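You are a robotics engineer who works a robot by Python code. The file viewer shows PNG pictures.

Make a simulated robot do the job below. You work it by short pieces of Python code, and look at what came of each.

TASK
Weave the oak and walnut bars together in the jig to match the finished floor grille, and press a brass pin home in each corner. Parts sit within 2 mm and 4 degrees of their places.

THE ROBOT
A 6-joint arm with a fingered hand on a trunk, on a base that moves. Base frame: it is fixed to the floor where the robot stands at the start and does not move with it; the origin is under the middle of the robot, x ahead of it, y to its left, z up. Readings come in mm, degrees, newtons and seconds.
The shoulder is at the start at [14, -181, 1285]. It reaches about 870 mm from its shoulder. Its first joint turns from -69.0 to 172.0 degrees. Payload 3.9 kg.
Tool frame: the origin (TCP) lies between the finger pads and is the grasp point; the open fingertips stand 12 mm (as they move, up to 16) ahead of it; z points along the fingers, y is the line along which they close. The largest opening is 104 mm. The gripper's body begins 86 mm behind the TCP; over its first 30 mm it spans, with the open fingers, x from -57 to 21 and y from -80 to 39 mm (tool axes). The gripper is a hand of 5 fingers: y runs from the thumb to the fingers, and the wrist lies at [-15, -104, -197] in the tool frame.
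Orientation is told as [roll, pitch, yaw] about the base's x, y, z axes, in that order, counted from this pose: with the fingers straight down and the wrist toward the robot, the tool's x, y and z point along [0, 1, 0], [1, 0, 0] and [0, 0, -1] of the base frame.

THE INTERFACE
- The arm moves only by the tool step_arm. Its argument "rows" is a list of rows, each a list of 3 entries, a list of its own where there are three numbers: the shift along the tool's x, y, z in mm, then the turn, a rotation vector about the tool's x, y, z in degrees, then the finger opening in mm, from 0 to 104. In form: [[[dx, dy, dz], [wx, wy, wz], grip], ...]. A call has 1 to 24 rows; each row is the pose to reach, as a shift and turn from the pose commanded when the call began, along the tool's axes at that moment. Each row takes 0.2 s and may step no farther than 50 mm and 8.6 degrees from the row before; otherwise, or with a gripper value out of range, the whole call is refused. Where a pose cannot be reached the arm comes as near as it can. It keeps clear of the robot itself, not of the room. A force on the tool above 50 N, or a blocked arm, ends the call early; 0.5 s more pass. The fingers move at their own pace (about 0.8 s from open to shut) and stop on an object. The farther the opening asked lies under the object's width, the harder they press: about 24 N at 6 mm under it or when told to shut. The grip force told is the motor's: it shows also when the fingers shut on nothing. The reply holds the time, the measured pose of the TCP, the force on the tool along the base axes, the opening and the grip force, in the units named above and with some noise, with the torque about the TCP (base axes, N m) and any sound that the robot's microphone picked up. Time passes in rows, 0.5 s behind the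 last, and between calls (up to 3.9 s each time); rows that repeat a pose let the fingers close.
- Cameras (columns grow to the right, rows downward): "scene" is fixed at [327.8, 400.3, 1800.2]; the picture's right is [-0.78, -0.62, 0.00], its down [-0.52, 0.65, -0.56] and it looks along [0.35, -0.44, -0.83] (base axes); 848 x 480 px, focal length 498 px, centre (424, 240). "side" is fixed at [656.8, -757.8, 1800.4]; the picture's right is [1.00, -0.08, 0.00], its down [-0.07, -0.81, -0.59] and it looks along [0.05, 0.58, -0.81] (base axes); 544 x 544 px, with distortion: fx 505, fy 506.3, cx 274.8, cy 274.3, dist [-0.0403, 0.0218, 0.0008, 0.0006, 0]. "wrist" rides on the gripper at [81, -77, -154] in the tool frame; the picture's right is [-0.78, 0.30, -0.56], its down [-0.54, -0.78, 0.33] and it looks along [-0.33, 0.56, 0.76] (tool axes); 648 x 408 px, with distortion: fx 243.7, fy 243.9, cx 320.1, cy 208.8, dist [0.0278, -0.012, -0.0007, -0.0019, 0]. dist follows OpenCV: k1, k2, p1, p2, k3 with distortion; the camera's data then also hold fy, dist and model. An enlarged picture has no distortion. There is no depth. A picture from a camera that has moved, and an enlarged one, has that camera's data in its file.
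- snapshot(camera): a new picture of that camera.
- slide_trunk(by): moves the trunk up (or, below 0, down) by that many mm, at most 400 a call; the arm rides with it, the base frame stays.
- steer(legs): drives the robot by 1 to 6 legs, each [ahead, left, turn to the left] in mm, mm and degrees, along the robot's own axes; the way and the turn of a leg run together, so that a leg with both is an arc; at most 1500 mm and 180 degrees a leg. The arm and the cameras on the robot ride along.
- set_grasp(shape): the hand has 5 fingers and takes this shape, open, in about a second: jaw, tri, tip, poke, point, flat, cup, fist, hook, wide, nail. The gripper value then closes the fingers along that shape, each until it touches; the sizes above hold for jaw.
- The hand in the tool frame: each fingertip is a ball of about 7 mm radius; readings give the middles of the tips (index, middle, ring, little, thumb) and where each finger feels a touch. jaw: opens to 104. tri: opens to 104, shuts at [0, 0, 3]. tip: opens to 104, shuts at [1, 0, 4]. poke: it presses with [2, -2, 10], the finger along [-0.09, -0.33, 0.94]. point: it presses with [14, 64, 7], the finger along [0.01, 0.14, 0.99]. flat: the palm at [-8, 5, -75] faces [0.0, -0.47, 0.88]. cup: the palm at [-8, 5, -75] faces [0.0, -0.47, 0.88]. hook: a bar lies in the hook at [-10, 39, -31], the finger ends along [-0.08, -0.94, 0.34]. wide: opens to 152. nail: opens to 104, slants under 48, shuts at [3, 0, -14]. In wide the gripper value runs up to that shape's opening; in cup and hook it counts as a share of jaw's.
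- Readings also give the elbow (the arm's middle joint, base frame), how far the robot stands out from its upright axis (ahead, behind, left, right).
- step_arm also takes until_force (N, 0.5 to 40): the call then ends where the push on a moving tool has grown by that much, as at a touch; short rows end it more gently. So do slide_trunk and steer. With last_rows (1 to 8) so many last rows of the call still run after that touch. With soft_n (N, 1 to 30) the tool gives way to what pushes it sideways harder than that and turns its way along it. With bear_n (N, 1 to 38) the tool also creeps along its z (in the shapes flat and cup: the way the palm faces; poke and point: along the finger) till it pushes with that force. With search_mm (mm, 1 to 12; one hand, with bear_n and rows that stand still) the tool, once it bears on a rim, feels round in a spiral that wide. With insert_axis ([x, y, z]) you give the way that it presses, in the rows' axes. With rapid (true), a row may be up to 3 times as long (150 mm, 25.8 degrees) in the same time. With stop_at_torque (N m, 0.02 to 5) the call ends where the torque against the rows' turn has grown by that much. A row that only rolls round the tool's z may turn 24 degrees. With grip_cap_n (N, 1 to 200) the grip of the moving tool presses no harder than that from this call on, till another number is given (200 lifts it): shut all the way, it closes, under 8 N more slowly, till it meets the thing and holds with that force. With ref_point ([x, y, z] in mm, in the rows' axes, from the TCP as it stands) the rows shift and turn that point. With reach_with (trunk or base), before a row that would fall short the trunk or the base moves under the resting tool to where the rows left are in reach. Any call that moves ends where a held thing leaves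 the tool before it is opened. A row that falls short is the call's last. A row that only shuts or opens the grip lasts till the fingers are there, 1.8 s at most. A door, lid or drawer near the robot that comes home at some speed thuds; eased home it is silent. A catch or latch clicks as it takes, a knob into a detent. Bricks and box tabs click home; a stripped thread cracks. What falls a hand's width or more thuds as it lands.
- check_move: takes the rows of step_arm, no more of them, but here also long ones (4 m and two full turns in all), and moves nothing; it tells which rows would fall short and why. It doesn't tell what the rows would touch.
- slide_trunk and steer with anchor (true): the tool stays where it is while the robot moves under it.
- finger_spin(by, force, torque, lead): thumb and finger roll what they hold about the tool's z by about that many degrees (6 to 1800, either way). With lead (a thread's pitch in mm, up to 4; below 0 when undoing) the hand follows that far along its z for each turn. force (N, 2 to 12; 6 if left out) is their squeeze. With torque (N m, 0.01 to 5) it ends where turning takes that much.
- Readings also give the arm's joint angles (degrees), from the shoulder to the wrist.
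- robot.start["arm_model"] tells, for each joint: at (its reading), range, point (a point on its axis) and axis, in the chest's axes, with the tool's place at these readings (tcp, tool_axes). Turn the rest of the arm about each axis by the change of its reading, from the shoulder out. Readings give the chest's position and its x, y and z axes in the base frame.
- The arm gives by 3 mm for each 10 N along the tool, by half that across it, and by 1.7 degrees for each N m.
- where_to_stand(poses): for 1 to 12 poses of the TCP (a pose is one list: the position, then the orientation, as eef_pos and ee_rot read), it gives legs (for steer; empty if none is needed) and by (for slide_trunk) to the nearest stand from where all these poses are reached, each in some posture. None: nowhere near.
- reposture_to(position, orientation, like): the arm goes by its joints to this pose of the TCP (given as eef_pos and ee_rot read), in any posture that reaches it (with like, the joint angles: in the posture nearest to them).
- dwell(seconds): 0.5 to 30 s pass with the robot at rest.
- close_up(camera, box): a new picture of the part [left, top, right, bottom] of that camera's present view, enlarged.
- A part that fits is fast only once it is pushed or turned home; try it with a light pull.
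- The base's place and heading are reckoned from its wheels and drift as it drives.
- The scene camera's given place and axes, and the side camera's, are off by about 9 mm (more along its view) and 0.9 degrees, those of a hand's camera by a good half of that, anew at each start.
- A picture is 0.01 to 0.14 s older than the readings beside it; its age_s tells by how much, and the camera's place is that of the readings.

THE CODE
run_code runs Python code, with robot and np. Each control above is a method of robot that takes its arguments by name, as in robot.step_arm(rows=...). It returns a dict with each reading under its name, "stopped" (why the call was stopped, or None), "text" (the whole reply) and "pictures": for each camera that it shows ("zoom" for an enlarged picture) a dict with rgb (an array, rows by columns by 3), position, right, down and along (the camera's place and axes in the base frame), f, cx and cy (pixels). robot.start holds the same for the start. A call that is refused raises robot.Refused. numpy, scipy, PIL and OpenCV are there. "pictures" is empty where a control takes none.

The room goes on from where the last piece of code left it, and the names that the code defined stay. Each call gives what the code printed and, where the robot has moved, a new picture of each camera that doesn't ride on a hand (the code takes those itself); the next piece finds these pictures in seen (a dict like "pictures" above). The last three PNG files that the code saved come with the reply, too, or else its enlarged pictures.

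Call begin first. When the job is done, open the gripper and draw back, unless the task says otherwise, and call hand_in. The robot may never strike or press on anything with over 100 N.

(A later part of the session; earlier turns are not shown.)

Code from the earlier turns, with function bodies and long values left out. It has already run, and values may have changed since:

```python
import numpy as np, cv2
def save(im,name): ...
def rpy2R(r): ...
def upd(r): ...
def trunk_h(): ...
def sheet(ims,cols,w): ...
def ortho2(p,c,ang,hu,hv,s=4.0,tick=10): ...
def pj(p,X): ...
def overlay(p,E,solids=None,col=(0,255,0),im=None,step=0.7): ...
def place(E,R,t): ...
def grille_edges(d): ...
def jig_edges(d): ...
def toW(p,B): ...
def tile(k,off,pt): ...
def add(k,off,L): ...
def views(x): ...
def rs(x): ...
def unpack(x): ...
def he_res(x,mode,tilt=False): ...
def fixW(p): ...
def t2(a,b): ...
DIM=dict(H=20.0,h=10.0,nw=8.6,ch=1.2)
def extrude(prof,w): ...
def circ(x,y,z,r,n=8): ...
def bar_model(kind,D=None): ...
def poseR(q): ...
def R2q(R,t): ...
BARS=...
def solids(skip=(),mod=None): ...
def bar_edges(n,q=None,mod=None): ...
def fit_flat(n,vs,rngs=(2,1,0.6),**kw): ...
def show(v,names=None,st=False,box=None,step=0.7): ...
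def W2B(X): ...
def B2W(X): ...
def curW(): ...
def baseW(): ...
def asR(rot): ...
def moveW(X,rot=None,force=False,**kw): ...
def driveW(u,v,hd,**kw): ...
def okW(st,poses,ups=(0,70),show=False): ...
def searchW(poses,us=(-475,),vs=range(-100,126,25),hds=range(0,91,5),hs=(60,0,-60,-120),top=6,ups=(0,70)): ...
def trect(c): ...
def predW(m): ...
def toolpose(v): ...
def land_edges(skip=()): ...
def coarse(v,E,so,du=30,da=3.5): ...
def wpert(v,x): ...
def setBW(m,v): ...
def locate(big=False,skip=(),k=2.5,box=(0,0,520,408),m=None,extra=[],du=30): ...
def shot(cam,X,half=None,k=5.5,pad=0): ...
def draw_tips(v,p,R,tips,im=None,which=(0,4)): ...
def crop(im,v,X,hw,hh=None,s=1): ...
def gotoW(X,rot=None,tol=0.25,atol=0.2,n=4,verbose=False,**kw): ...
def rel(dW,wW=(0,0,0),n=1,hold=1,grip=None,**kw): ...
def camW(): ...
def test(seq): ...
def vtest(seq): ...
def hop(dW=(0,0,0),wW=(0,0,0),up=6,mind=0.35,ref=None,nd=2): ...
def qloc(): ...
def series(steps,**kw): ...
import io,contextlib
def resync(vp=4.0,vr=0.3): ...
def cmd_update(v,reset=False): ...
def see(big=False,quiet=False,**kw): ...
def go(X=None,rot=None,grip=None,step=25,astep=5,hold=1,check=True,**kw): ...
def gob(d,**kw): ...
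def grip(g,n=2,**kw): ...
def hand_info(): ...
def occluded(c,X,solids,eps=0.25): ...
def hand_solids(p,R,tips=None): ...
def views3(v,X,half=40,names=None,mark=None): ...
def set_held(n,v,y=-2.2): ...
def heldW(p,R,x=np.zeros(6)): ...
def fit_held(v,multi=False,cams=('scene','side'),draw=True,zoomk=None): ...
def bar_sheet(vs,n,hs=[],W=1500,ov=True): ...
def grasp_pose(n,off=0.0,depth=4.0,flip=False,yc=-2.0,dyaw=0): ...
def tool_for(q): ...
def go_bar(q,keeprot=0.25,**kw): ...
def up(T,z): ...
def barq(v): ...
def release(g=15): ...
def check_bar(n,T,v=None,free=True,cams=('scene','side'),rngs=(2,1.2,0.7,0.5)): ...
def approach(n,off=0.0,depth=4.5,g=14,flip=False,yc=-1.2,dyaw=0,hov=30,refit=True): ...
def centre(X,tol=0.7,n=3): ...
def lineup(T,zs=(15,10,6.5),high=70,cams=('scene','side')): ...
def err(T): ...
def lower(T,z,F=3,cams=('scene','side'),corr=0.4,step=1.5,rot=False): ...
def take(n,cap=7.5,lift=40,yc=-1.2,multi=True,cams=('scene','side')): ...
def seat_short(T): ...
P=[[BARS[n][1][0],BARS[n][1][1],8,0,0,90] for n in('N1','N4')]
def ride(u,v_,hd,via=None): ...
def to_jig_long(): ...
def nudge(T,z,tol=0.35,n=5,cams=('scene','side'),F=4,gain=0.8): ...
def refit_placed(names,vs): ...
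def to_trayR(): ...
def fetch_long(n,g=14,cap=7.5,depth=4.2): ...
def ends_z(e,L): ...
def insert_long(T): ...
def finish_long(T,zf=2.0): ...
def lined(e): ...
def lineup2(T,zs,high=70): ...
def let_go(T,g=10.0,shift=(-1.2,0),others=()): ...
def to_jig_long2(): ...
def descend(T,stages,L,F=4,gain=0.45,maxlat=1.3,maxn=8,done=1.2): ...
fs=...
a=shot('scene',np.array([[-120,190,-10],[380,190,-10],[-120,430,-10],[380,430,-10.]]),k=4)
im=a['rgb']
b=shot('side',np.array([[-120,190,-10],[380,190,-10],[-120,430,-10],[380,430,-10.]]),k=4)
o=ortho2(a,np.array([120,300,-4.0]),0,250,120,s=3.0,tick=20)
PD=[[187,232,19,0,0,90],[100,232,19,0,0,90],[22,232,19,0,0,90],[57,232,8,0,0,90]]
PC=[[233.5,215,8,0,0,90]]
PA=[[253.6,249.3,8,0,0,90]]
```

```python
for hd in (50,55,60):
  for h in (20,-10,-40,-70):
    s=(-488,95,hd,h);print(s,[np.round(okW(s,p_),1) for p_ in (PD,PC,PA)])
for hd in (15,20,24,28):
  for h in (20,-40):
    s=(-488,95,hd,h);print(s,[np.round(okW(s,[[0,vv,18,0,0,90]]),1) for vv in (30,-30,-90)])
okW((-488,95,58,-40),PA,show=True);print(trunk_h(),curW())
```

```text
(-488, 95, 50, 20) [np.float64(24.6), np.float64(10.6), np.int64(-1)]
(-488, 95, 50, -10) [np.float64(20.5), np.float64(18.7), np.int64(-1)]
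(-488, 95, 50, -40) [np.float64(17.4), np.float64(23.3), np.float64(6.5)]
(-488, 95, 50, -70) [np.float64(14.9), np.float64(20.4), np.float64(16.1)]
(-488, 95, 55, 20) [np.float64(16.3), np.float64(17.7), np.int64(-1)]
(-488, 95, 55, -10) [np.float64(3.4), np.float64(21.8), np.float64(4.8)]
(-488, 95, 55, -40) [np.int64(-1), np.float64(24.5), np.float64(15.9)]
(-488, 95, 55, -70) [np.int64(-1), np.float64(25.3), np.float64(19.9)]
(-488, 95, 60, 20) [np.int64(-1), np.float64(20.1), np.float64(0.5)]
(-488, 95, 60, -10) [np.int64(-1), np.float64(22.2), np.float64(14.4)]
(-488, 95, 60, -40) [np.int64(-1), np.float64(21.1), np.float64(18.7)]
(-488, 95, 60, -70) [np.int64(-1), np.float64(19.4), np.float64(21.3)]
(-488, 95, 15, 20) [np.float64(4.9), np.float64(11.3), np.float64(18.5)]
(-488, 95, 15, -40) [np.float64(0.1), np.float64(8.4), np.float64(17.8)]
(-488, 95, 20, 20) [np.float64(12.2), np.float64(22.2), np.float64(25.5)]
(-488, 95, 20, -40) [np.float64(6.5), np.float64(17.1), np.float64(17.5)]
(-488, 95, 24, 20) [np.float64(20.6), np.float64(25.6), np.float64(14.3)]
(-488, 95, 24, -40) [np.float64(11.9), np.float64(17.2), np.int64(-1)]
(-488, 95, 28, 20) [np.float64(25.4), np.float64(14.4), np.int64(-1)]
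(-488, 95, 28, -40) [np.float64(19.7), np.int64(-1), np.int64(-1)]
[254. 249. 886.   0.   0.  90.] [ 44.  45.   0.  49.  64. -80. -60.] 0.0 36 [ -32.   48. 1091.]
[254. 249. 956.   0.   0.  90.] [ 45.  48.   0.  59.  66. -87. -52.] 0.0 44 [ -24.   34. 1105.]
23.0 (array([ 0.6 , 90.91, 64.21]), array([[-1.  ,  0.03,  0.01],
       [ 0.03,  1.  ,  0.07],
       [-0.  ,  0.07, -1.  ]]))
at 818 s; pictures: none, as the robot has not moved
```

```python
go([1,90,130]);go([60,60,135],[0,0,75])
v=ride(-488,95,50)
r=upd(robot.set_grasp(shape='poke'));hand_info();print(r['text'])
v=see();save(show(v,st=True),'a')
```

```text
base [243.1, 151.0, 35.6] None
w 9.5 gf 0.0 F [0.1, -0.6, 0.3] tips [1.2, 13.4, 3.9] [0.3, -13.5, 2.5] [] None
coarse [789.1  -0.8   1.5  -6.5] second [510.5  -1.  -12.   -6. ]
tool [ 42.32 242.81 135.64] [ 0.04 -0.02 94.16] shift [-2.7   7.29  0.13] n 1357 med 0.19 tilt [-0.08 -0.06]
baseW [-488.03   98.11   49.16]
w 0.0 gf 0.1 F [0.0, -0.5, 0.3] tips [0.9, 11.1, 5.8] [36.8, 39.2, -30.5] [] None
time_s: 824.0
eef_pos: [792.6, 167.3, 1014.5]
ee_rot: [0.1, -0.1, 80.6]
force: [0.0, -0.5, 0.3]
moment: [0.01, 0.02, 0.01]
grip_width: 0.0
finger_force: 0.1
shape: poke
fingertips: [[0.9, 11.1, 5.8], [-7.7, -4.6, -45.8], [-24.7, -8.0, -50.5], [-37.8, -9.1, -56.9], [36.8, 39.2, -30.5]]
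joint angles: [15.5, 42.5, 0.0, 115.1, 65.2, -88.2, -20.7]
elbow: [565.4, -114.6, 1079.4]
trunk travel left (down, up): [-410.0, 47.0]
robot x, y, heading: [243.1, 151.0, 35.6]
stands out: [515.0, 324.0, 284.0, 484.0]
chest position: [223.7, 131.0, 1307.4]
chest axes: [[0.8089, 0.5879, -0.0073], [-0.5879, 0.8089, 0.0034], [0.0079, 0.0016, 1.0]]
tool [ 42.36 242.96 135.81] [ 0.03 -0.02 94.16] shift [-0.04  0.03  0.07] n 1356 med 0.19 tilt [-0.07 -0.08]
at 830 s; pictures: scene, side, a.png
```

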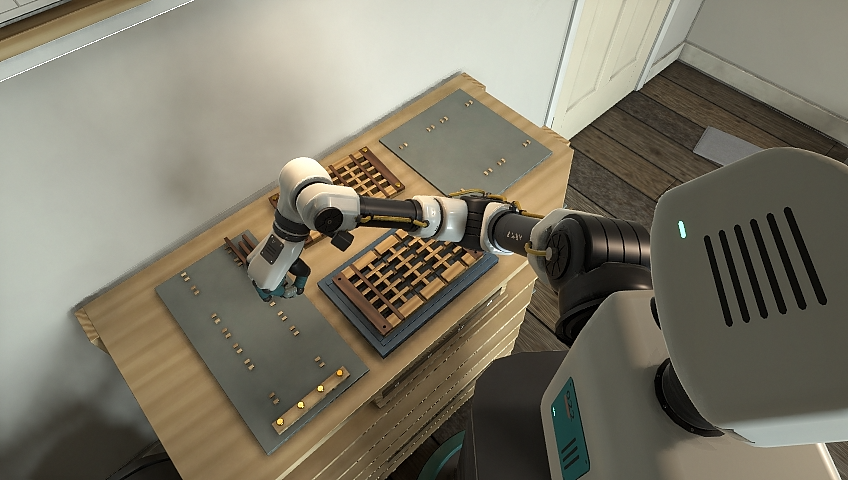

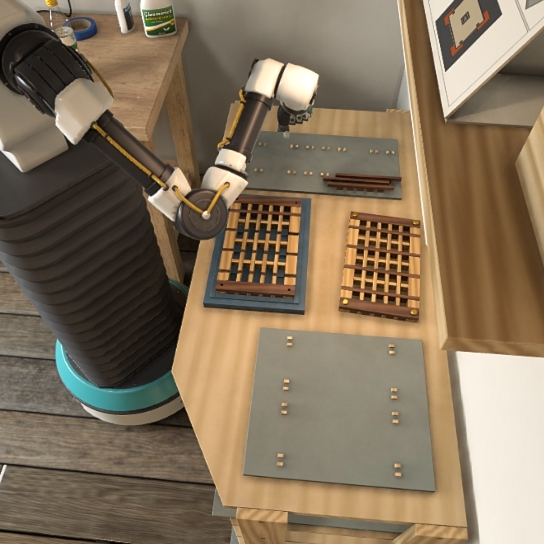

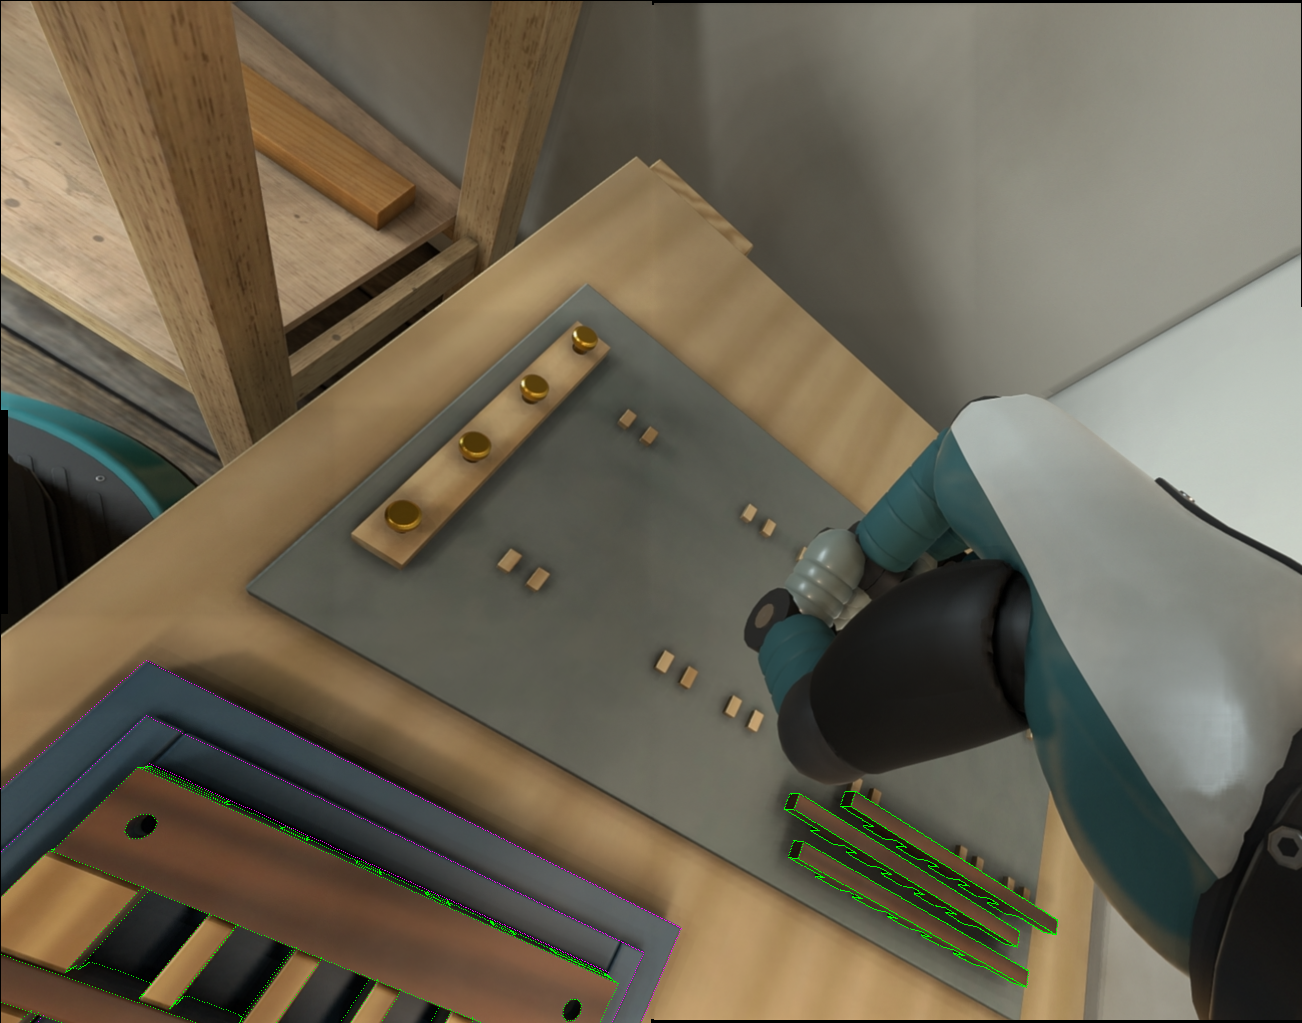

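```python
r=upd(robot.dwell(seconds=1));print(r['fingertips'])
tp=np.array(r['fingertips'][0])
R90=rpy2R([0,0,90]);print(R90)
def tipgo(Xtip,**kw): return go(np.array(Xtip,float)-R90@tp,R90,**kw)
tipgo([187,232.6,60]);v=see()
tipgo([187,232.6,9+7+12]);v=see();r=upd(robot.dwell(seconds=0.5));print(r['fingertips'])
p,R=toolpose(v);print('tip',p+R@np.array(r['fingertips'][0]))
views3(v,np.array([187,232.6,15]),half=45)
```

```text
[[4.2, -9.2, -0.5], [-7.9, -3.7, -47.1], [-24.4, -7.3, -55.3], [-36.7, -8.3, -61.9], [15.6, 5.0, -36.8]]
[[-1.  0.  0.]
 [ 0.  1.  0.]
 [ 0.  0. -1.]]
tool [190.6  240.68  59.44] [ 0.18  0.1  89.9 ] shift [ 0.37 -0.39  0.43] n 717 med 0.09 tilt [-0.   -0.02]
tool [191.06 241.25  28.38] [ 0.19  0.07 89.89] shift [ 0.51  0.38 -0.66] n 608 med 0.08 tilt [-0.07 -0.01]
[[4.2, -9.2, -0.5], [-7.9, -3.7, -47.1], [-24.4, -7.3, -55.3], [-36.7, -8.3, -61.9], [15.6, 5.0, -36.8]]
tip [186.84 232.06  28.9 ]
at 836 s; pictures: scene, side, 4102_zoom.png, 4103_zoom.png, 4104_zoom.png
```

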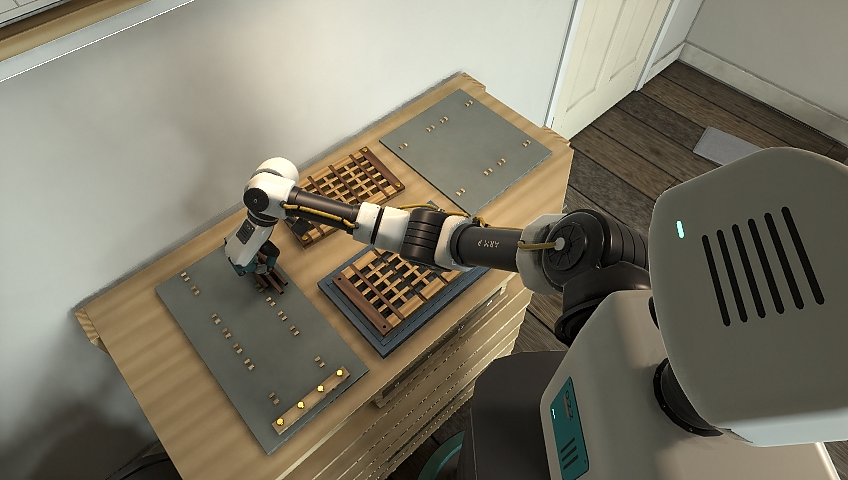

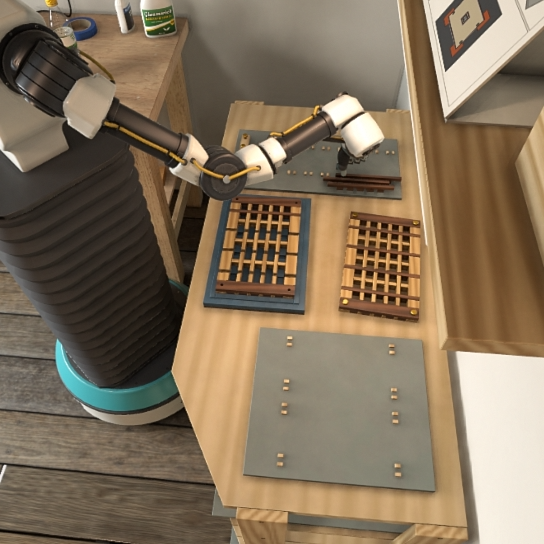

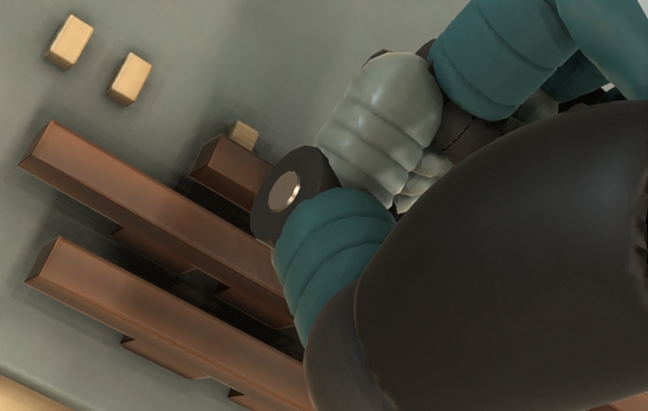

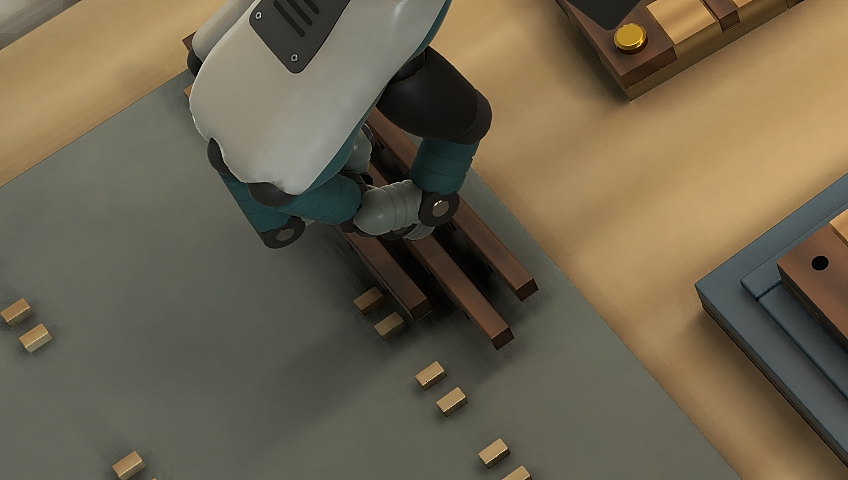

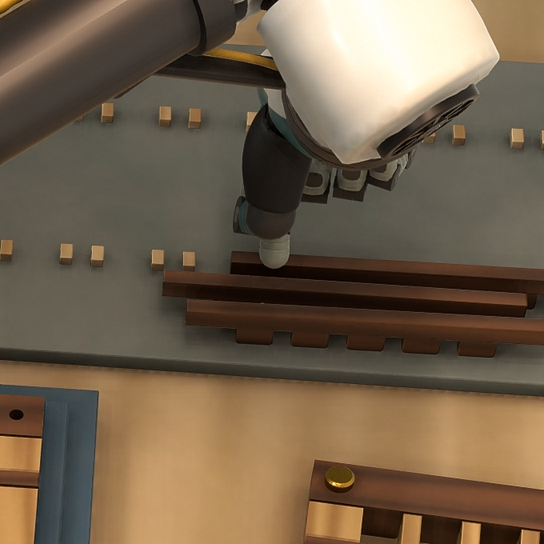

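```python
Xt=p+R@np.array(r['fingertips'][0])
ims=[]
for cam in ('side','scene'):
    s_=shot(cam,Xt,half=30,k=6)
    im=s_['rgb'].copy();uv=pj(s_,Xt[None])[0];d=np.dot(Xt-s_['position'],s_['along']);rad=7*s_['f']/d
    k_=4
    x0,y0=int(uv[0]-90),int(uv[1]-90)
    c_=cv2.resize(im[max(y0,0):y0+180,max(x0,0):x0+180],None,fx=k_,fy=k_,interpolation=cv2.INTER_CUBIC)
    cv2.circle(c_,(int((uv[0]-max(x0,0)+.5)*k_),int((uv[1]-max(y0,0)+.5)*k_)),int(rad*k_),(0,255,0),1)
    X2=p+R@np.array([2.6,0.3,3.4]);uv2=pj(s_,X2[None])[0]
    cv2.circle(c_,(int((uv2[0]-max(x0,0)+.5)*k_),int((uv2[1]-max(y0,0)+.5)*k_)),int(rad*k_),(255,0,0),1)
    ims.append(c_);print(c_.shape)
save(sheet(ims,2,720),'a');print(r['text'])
```

```text
(720, 720, 3)
(720, 720, 3)
time_s: 835.8
eef_pos: [935.9, 131.3, 907.4]
ee_rot: [0.2, 0.0, 76.4]
force: [-0.1, -0.1, 0.0]
mean force: [-0.09, 0.18, -0.4]
moment: [0.02, -0.01, 0.02]
grip_width: 0.0
finger_force: 0.0
shape: poke
fingertips: [[4.2, -9.2, -0.5], [-7.9, -3.7, -47.1], [-24.4, -7.3, -55.3], [-36.7, -8.3, -61.9], [15.6, 5.0, -36.8]]
joint angles: [35.3, 32.7, 0.0, 64.6, 56.5, -80.3, -53.3]
elbow: [613.3, -28.1, 1097.6]
trunk travel left (down, up): [-410.0, 47.0]
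robot x, y, heading: [243.1, 151.0, 35.6]
stands out: [608.0, 323.0, 284.0, 555.0]
chest position: [223.8, 130.8, 1307.9]
chest axes: [[0.8089, 0.588, -0.008], [-0.5879, 0.8089, 0.0035], [0.0086, 0.0019, 1.0]]
at 836 s; pictures: a.png
```

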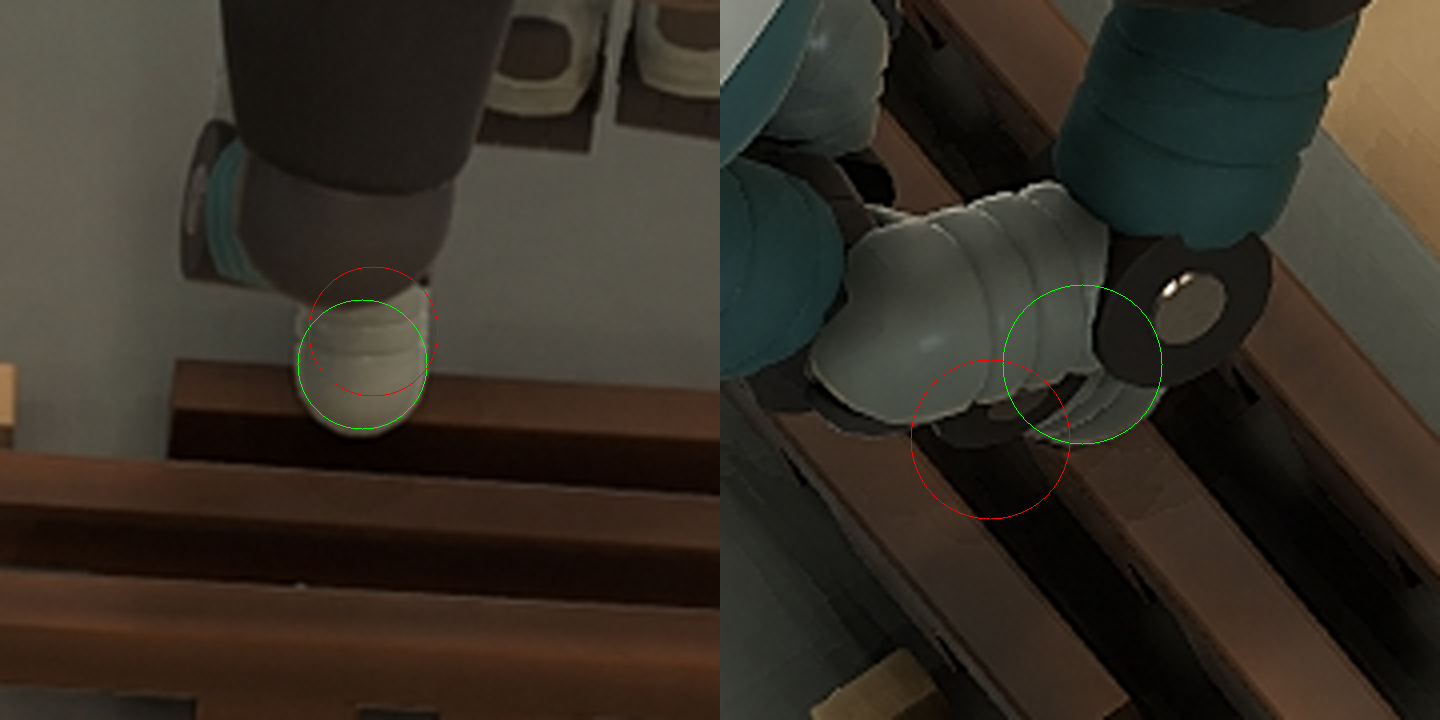

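```python
b_=baseW();s=(b_[0],b_[1],b_[2],23)
for yaw in (90,70,50,30,0):
    Rr=rpy2R([0,0,yaw]);ps=[list(np.array([uu,232.5,16])-Rr@np.array([14,63,0]))+[0,0,yaw] for uu in (187,100,22)]
    print(yaw,[np.round(okW(s,[p_]),1) for p_ in ps],[np.round(okW(s,[[uu,232,19,0,0,yaw]]),1) for uu in (187,100,22)])
```

```text
90 [np.float64(27.8), np.float64(27.1), np.float64(13.7)] [np.float64(28.9), np.float64(28.9), np.float64(24.1)]
70 [np.float64(31.9), np.float64(20.1), np.int64(-1)] [np.float64(32.3), np.float64(25.0), np.float64(19.7)]
50 [np.float64(30.1), np.float64(20.9), np.float64(8.7)] [np.float64(27.5), np.float64(20.0), np.float64(14.0)]
30 [np.float64(21.9), np.float64(16.0), np.float64(9.3)] [np.float64(23.9), np.float64(16.0), np.float64(10.6)]
0 [np.float64(15.8), np.float64(10.4), np.float64(9.8)] [np.float64(22.6), np.float64(14.3), np.float64(10.4)]
at 836 s; pictures: none, as the robot has not moved
```

```python
gob((0,0,55))
r=upd(robot.set_grasp(shape='point'));r=grip(0,n=2,grip_cap_n=200);r=upd(robot.dwell(seconds=1.5));print(r['fingertips'],r['grip_width'])
tp=np.array(r['fingertips'][0])
tipgo([187,232.6,75]);v=see()
tipgo([187,232.6,9+7+14]);v=see();r=upd(robot.dwell(seconds=0.5));print(r['fingertips'])
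p,R=toolpose(v);Xt=p+R@np.array(r['fingertips'][0]);print('tip',Xt)
def tipview(Xt,v,half=28,rad_=7):
    ims=[]
    for s_ in (v,shot('side',Xt,half=30,k=6),shot('scene',Xt,half=30,k=6)):
        uv=pj(s_,Xt[None])[0];d=np.dot(Xt-s_['position'],s_['along']);ppm=s_['f']/d;hw=half*ppm;k_=250/hw
        M_=np.array([[k_,0,250-k_*uv[0]],[0,k_,250-k_*uv[1]]]);c_=cv2.warpAffine(s_['rgb'],M_,(500,500),flags=cv2.INTER_CUBIC)
        if rad_: cv2.circle(c_,(250,250),int(rad_*ppm*k_),(0,255,0),1)
        ims.append(c_)
    return np.hstack(ims)
save(show(v),'b');save(tipview(Xt,v,40),'a')
```

```text
[[14.2, 62.8, -0.3], [-9.6, -7.1, -57.5], [-23.9, -9.6, -61.7], [-36.7, -9.6, -66.8], [18.3, 30.6, -26.5]] 0.0
tool [202.88 171.13  75.46] [ 0.17  0.01 89.87] shift [ 1.29  0.27 -0.12] n 1007 med 0.10 tilt [-0.01 -0.03]
tool [201.73 169.9   28.75] [-0.21 -0.11 89.91] shift [0.03 0.28 0.39] n 797 med 0.09 tilt [-0.09 -0.01]
[[14.2, 62.8, -0.3], [-9.6, -7.1, -57.5], [-23.9, -9.6, -61.7], [-36.7, -9.6, -66.8], [18.3, 30.6, -26.5]]
tip [187.63 232.72  29.12]
at 844 s; pictures: scene, side, b.png, a.png
```

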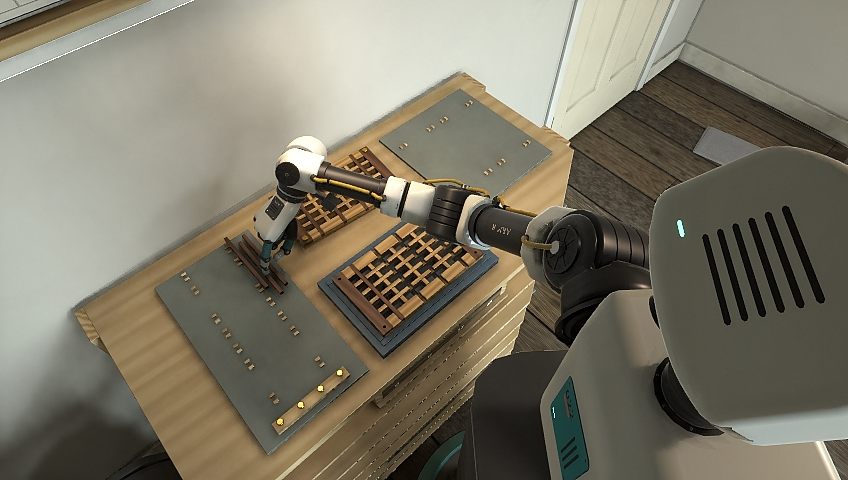

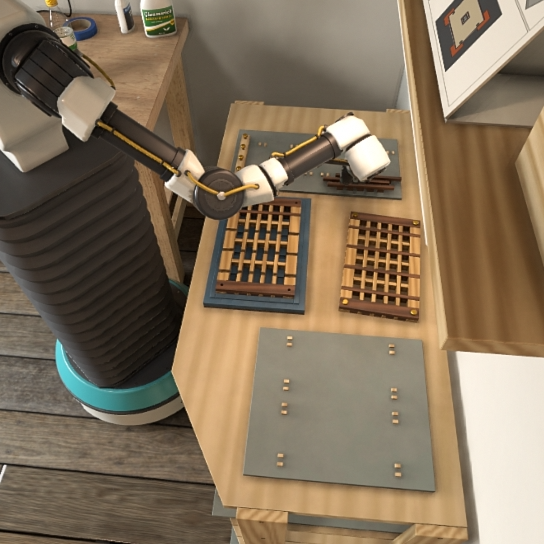

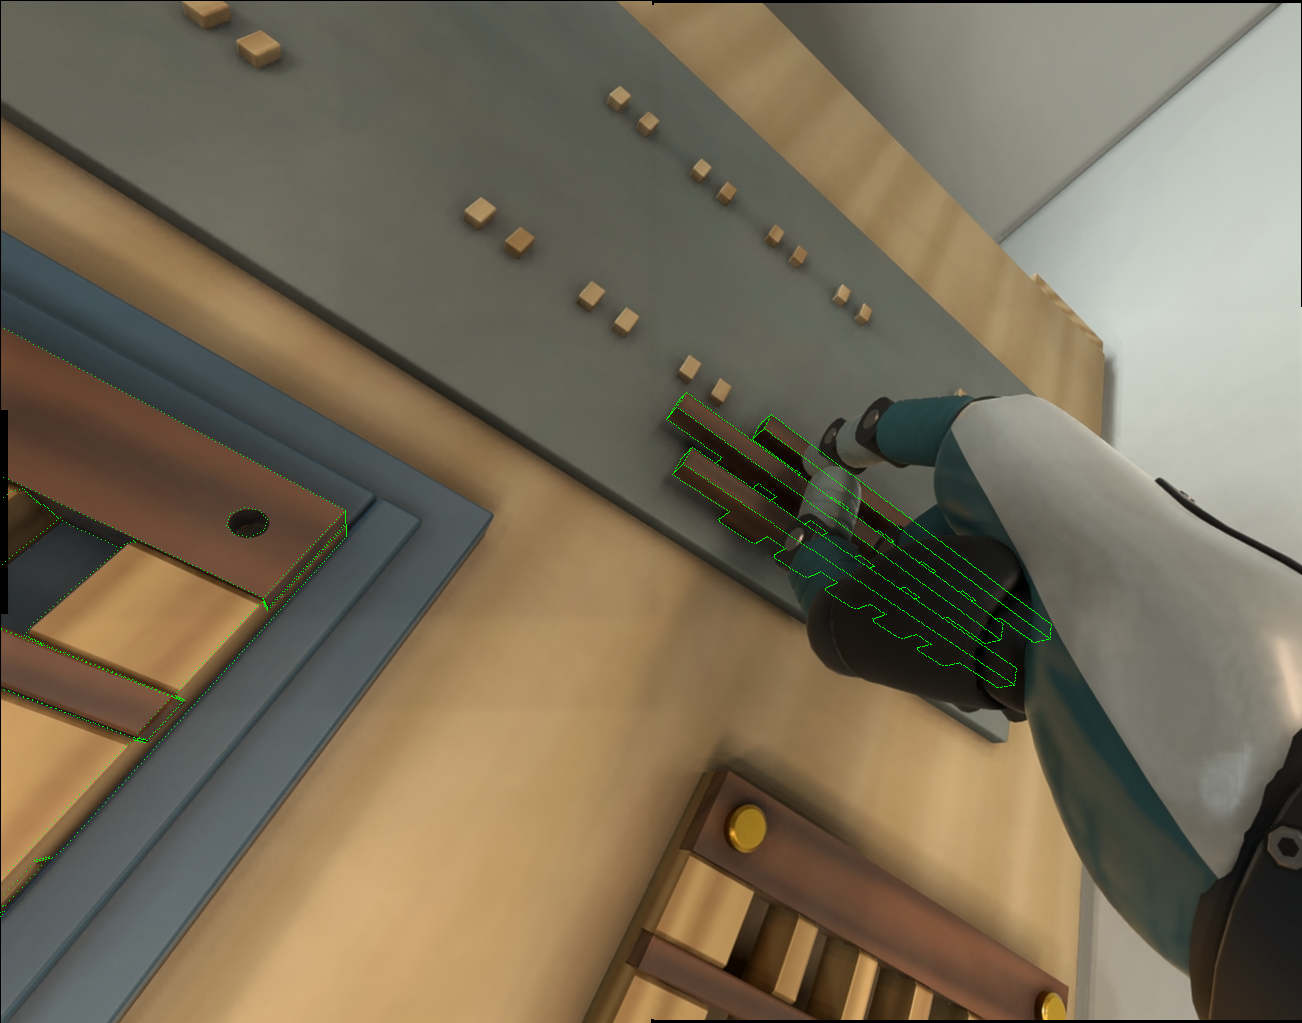

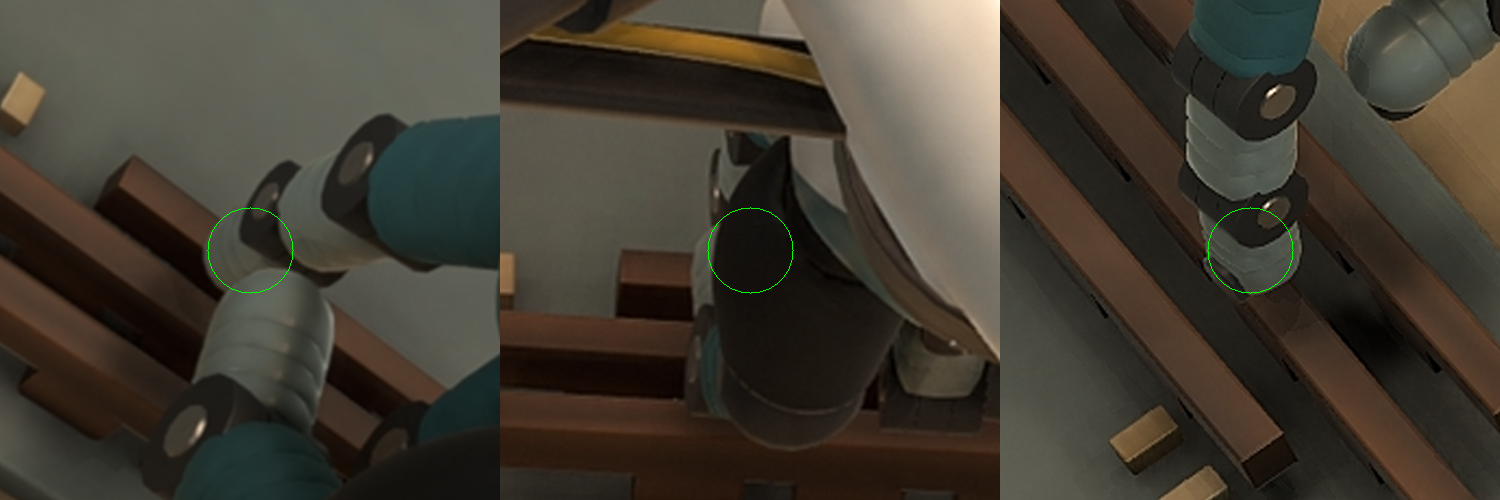

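```python
def tipinfo(skip=('WB',),fitb='WB'):
    r=upd(robot.dwell(seconds=0.5));v=see(quiet=True,skip=skip);p,R=toolpose(v);Xt=p+R@np.array(r['fingertips'][0]);print('tip',Xt,r['fingertips'][0],'F',r['force']);return Xt,v
tipgo([187,232.6,20],step=4);Xt,v=tipinfo()
r=gob((0,0.5*(232.55-Xt[1]),-(Xt[2]-15.3)),step=1.5,until_force=2);hand_info();Xt,v=tipinfo()
save(tipview(Xt,v,40),'a')
```

```text
tip [186.97 233.51  19.13] [14.2, 62.8, -0.3] F [-0.2, -0.1, 0.1]
w 0.0 gf 0.0 F [0.5, -0.2, 0.5] tips [14.2, 62.8, -0.3] [18.3, 30.6, -26.5] ['touch: [[13.3, 63.0, 7.0], -, -, -, -]'] None
tip [186.61 232.66  16.3 ] [14.2, 62.8, -0.3] F [-0.5, -0.4, 0.0]
at 849 s; pictures: scene, side, a.png
```

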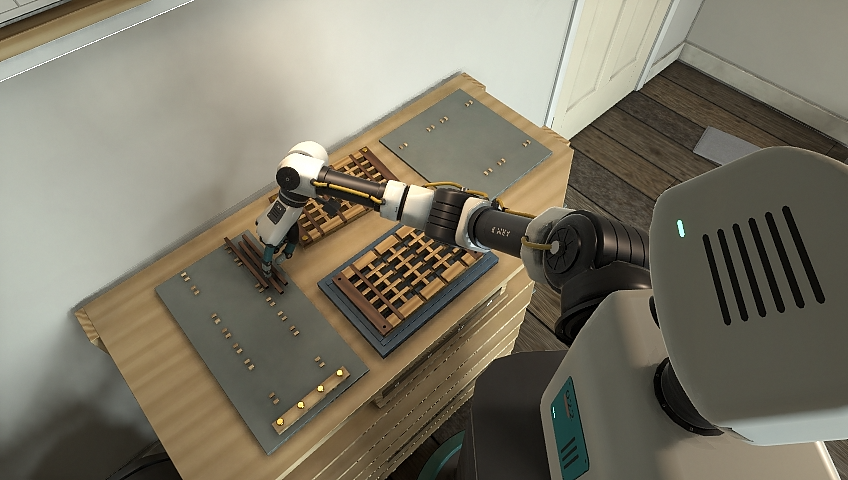

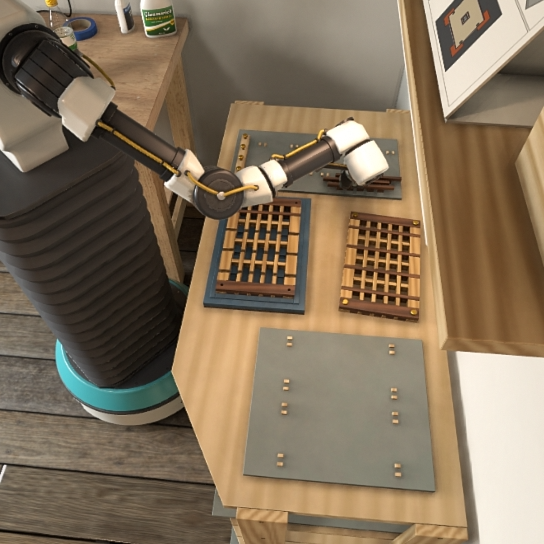

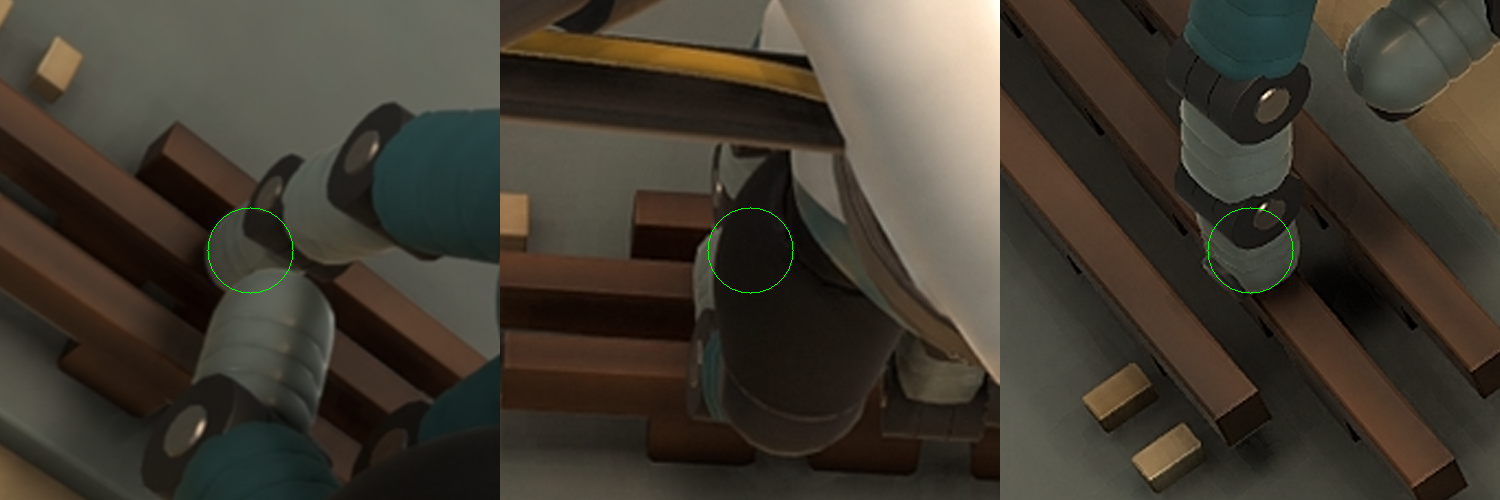

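```python
def slide(du,dv=0,F=2.5,step=4,name='WB'):
    global Xt,v
    X0=Xt.copy()
    r=gob((du,dv,0),step=step,bear_n=F);hand_info()
    Xt,v=tipinfo(skip=(name,))
    q0=BARS[name][1].copy();q0[:2]+=(Xt-X0)[:2];BARS[name][1]=q0
    s_=shot('scene',np.array([q0[:3]+[-90,-10,0],q0[:3]+[90,10,19]]),k=5)
    q,inf=fit_flat(name,[v,s_],rngs=(4,2,1,0.6),sz=0.2);print('bar',q,'vs finger',q-q0,inf['n'],round(inf['med'],2));BARS[name][1]=q
    cmd_update(v,True)
    return s_
r=gob((0,0,0),hold=4,bear_n=2.5);hand_info();Xt,v=tipinfo()
s_=slide(-20,0.1)
save(show(s_),'a');save(tipview(Xt,v,60),'b')
```

```text
w 96.2 gf 0.0 F [-0.9, 0.0, 1.4] tips [13.7, 64.2, -0.1] [18.3, 30.6, -26.5] ['touch: [[13.6, 63.7, 4.9], -, -, -, -]'] None
tip [187.65 233.13  14.37] [12.9, 62.7, 0.4] F [-0.5, 0.5, 0.9]
w 96.2 gf 0.1 F [0.1, 1.3, 2.5] tips [13.9, 63.2, -1.4] [18.3, 30.6, -26.5] ['touch: [[13.9, 63.9, 4.0], -, -, -, -]'] None
tip [166.89 232.73  14.81] [14.0, 62.2, -0.1] F [0.1, 0.1, 1.7]
bar [199.93 231.78  -9.87  -0.63   0.     0.  ] vs finger [-1.3  -0.22  0.05 -0.35  0.    0.  ] 340 0.3
at 854 s; pictures: scene, side, a.png, b.png
```

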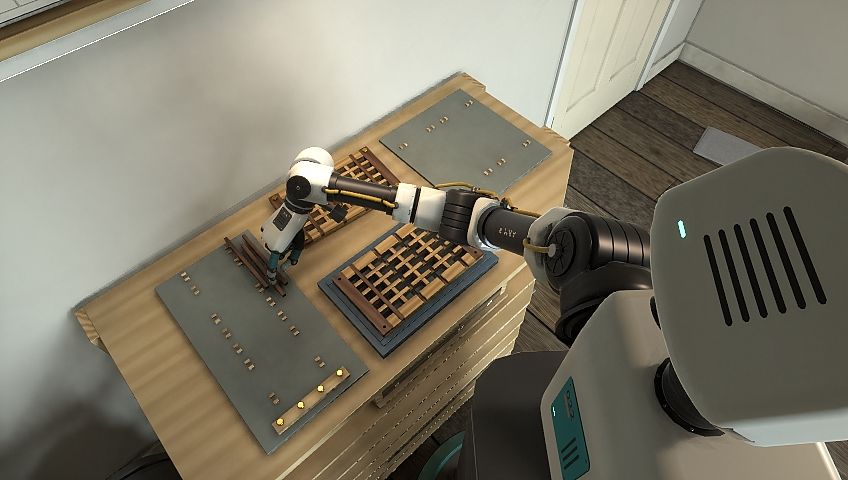

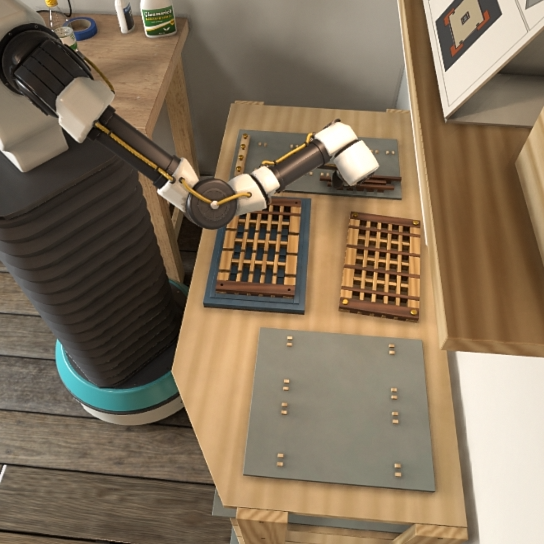

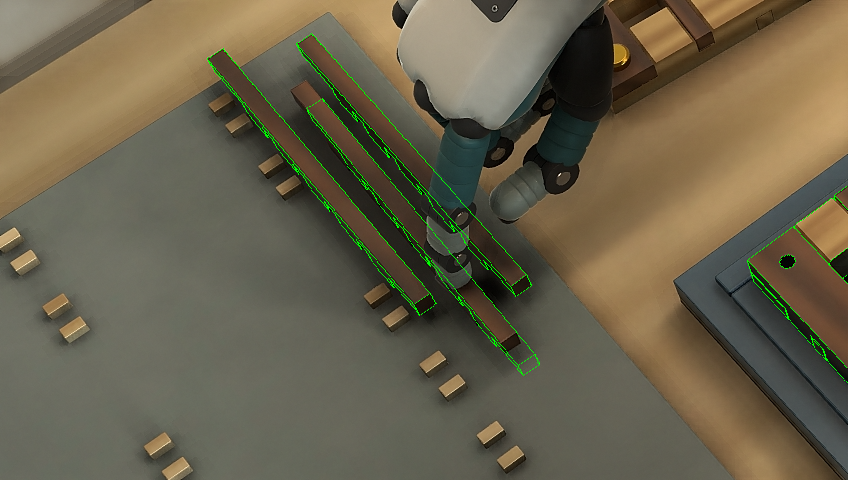

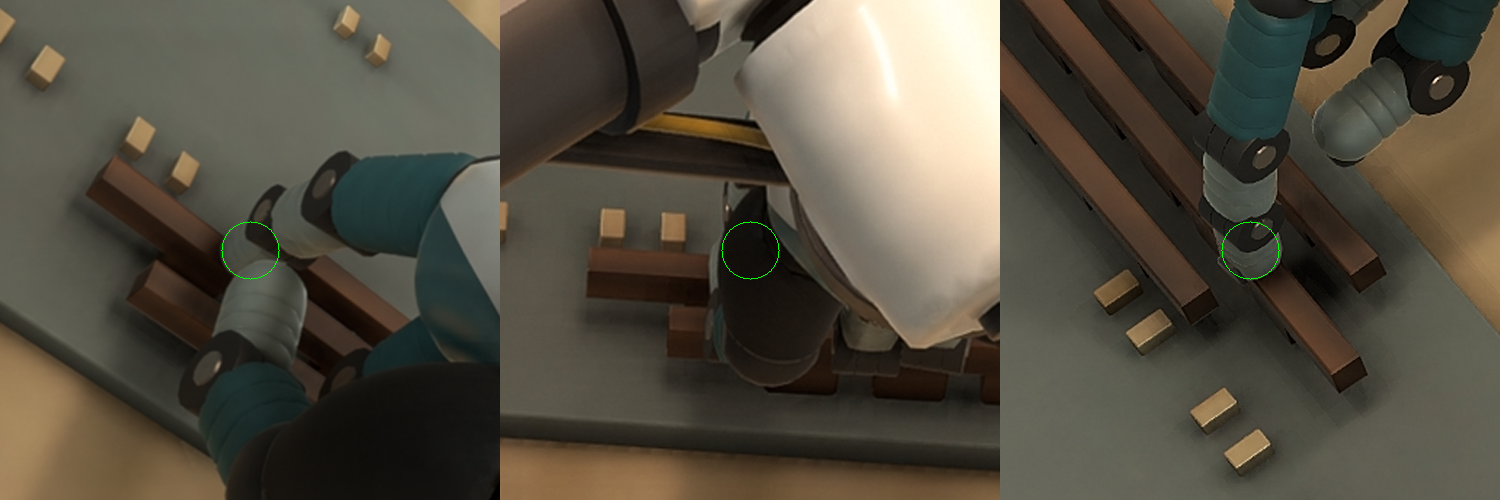

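```python
r=gob((0,0,12),step=3);hand_info()
def refind(name,us,views,dv=(0,)):
    best=None
    for uu in us:
        q0=BARS[name][1].copy();q1=q0.copy();q1[0]=uu;BARS[name][1]=q1
        try:
            q,inf=fit_flat(name,views,rngs=(2.5,1.5,0.8,0.6),sz=0.2);print(uu,q,inf['n'],round(inf['med'],2))
            if best is None or inf['n']>best[0]: best=(inf['n'],q)
        except Exception as ex: print(uu,ex)
        BARS[name][1]=q0
    BARS[name][1]=best[1];return best[1]
Xt,v=tipinfo()
s_=shot('scene',np.array([[110,220,0],[320,240,19.]]),k=5)
refind('WB',(211,214,217),[v,s_]);save(show(s_),'a')
```

```text
w 0.1 gf 0.1 F [-0.6, 0.2, 0.0] tips [13.0, 62.8, 0.6] [18.3, 30.6, -26.5] [] None
tip [168.19 232.58  25.25] [13.0, 62.8, 0.6] F [0.0, 0.3, 0.5]
211 [213.65 232.48  -9.86  -0.59   0.     0.  ] 370 0.15
214 [213.65 232.47  -9.86  -0.59   0.     0.  ] 369 0.15
217 [213.65 232.47  -9.86  -0.58   0.     0.  ] 369 0.15
at 856 s; pictures: scene, side, a.png
```

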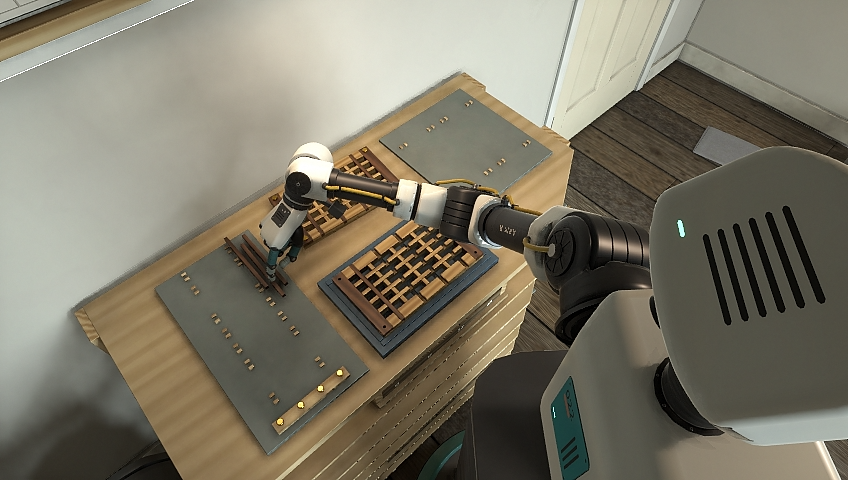

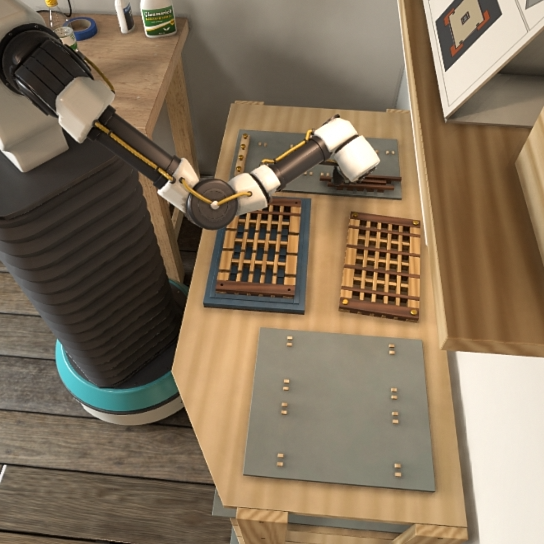

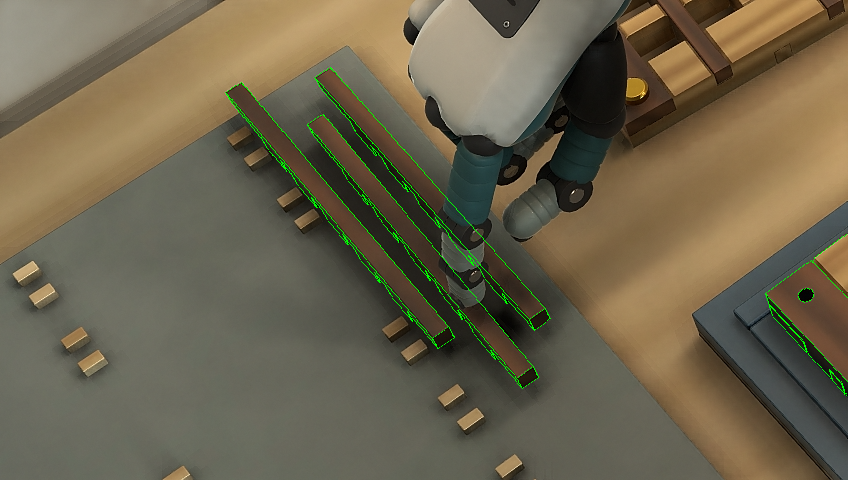

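```python
def bar_v(name,uu):
    q=BARS[name][1];return q[1]+(uu-q[0])*np.tan(np.radians(q[3]))
def touch_on(name,uu):
    global Xt,v,tp
    tp=np.array(upd(robot.dwell(seconds=0.5))['fingertips'][0]);vv=bar_v(name,uu)
    tipgo([uu,vv,27]);v=see(quiet=True);tipgo([uu,vv,20],step=4);Xt,v=tipinfo(skip=())
    if abs(vv-Xt[1])>1.2: gob((0,vv-Xt[1],0));Xt,v=tipinfo(skip=())
    r=gob((0,0.5*(vv-Xt[1]),-(Xt[2]-14.8)),step=1.5,until_force=2);hand_info();Xt,v=tipinfo(skip=(name,))
def slide(du,dv=0,F=2.5,step=4,name='WB'):
    global Xt,v
    X0=Xt.copy()
    r=gob((du,dv,0),step=step,bear_n=F);hand_info()
    Xt,v=tipinfo(skip=(name,));q0=BARS[name][1].copy()
    s_=shot('scene',np.array([q0[:3]+[-90+du,-10,0],q0[:3]+[90,10,19]]),k=5)
    with contextlib.redirect_stdout(io.StringIO()): q=refind(name,np.arange(q0[0]+du-2,q0[0]+2,4.0),[v,s_])
    print('bar',q,'moved',q-q0,'finger',Xt-X0);cmd_update(v,True)
    return s_
touch_on('WB',222)
s_=slide(-36,0.3,F=3.5)
save(show(s_),'a')
```

```text
tip [222.82 232.    19.8 ] [12.9, 61.9, 0.7] F [0.0, 0.8, 0.4]
w 0.1 gf 0.0 F [0.3, 0.3, 1.0] tips [13.8, 61.5, 0.6] [18.3, 30.6, -26.5] [] None
tip [221.75 233.53  15.66] [13.4, 62.8, 0.6] F [-0.1, 0.5, 0.3]
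w 96.1 gf 0.0 F [0.3, 0.3, 2.9] tips [14.6, 62.2, -0.1] [18.3, 30.6, -26.5] ['touch: [[14.3, 61.7, 4.8], -, -, -, -]'] None
tip [184.65 234.13  14.51] [14.0, 63.2, -0.4] F [0.2, 0.3, 3.2]
bar [205.9  232.16  -9.86  -0.5    0.     0.  ] moved [-7.75 -0.31  0.    0.09  0.    0.  ] finger [-37.1    0.6   -1.15]
at 867 s; pictures: scene, side, a.png
```

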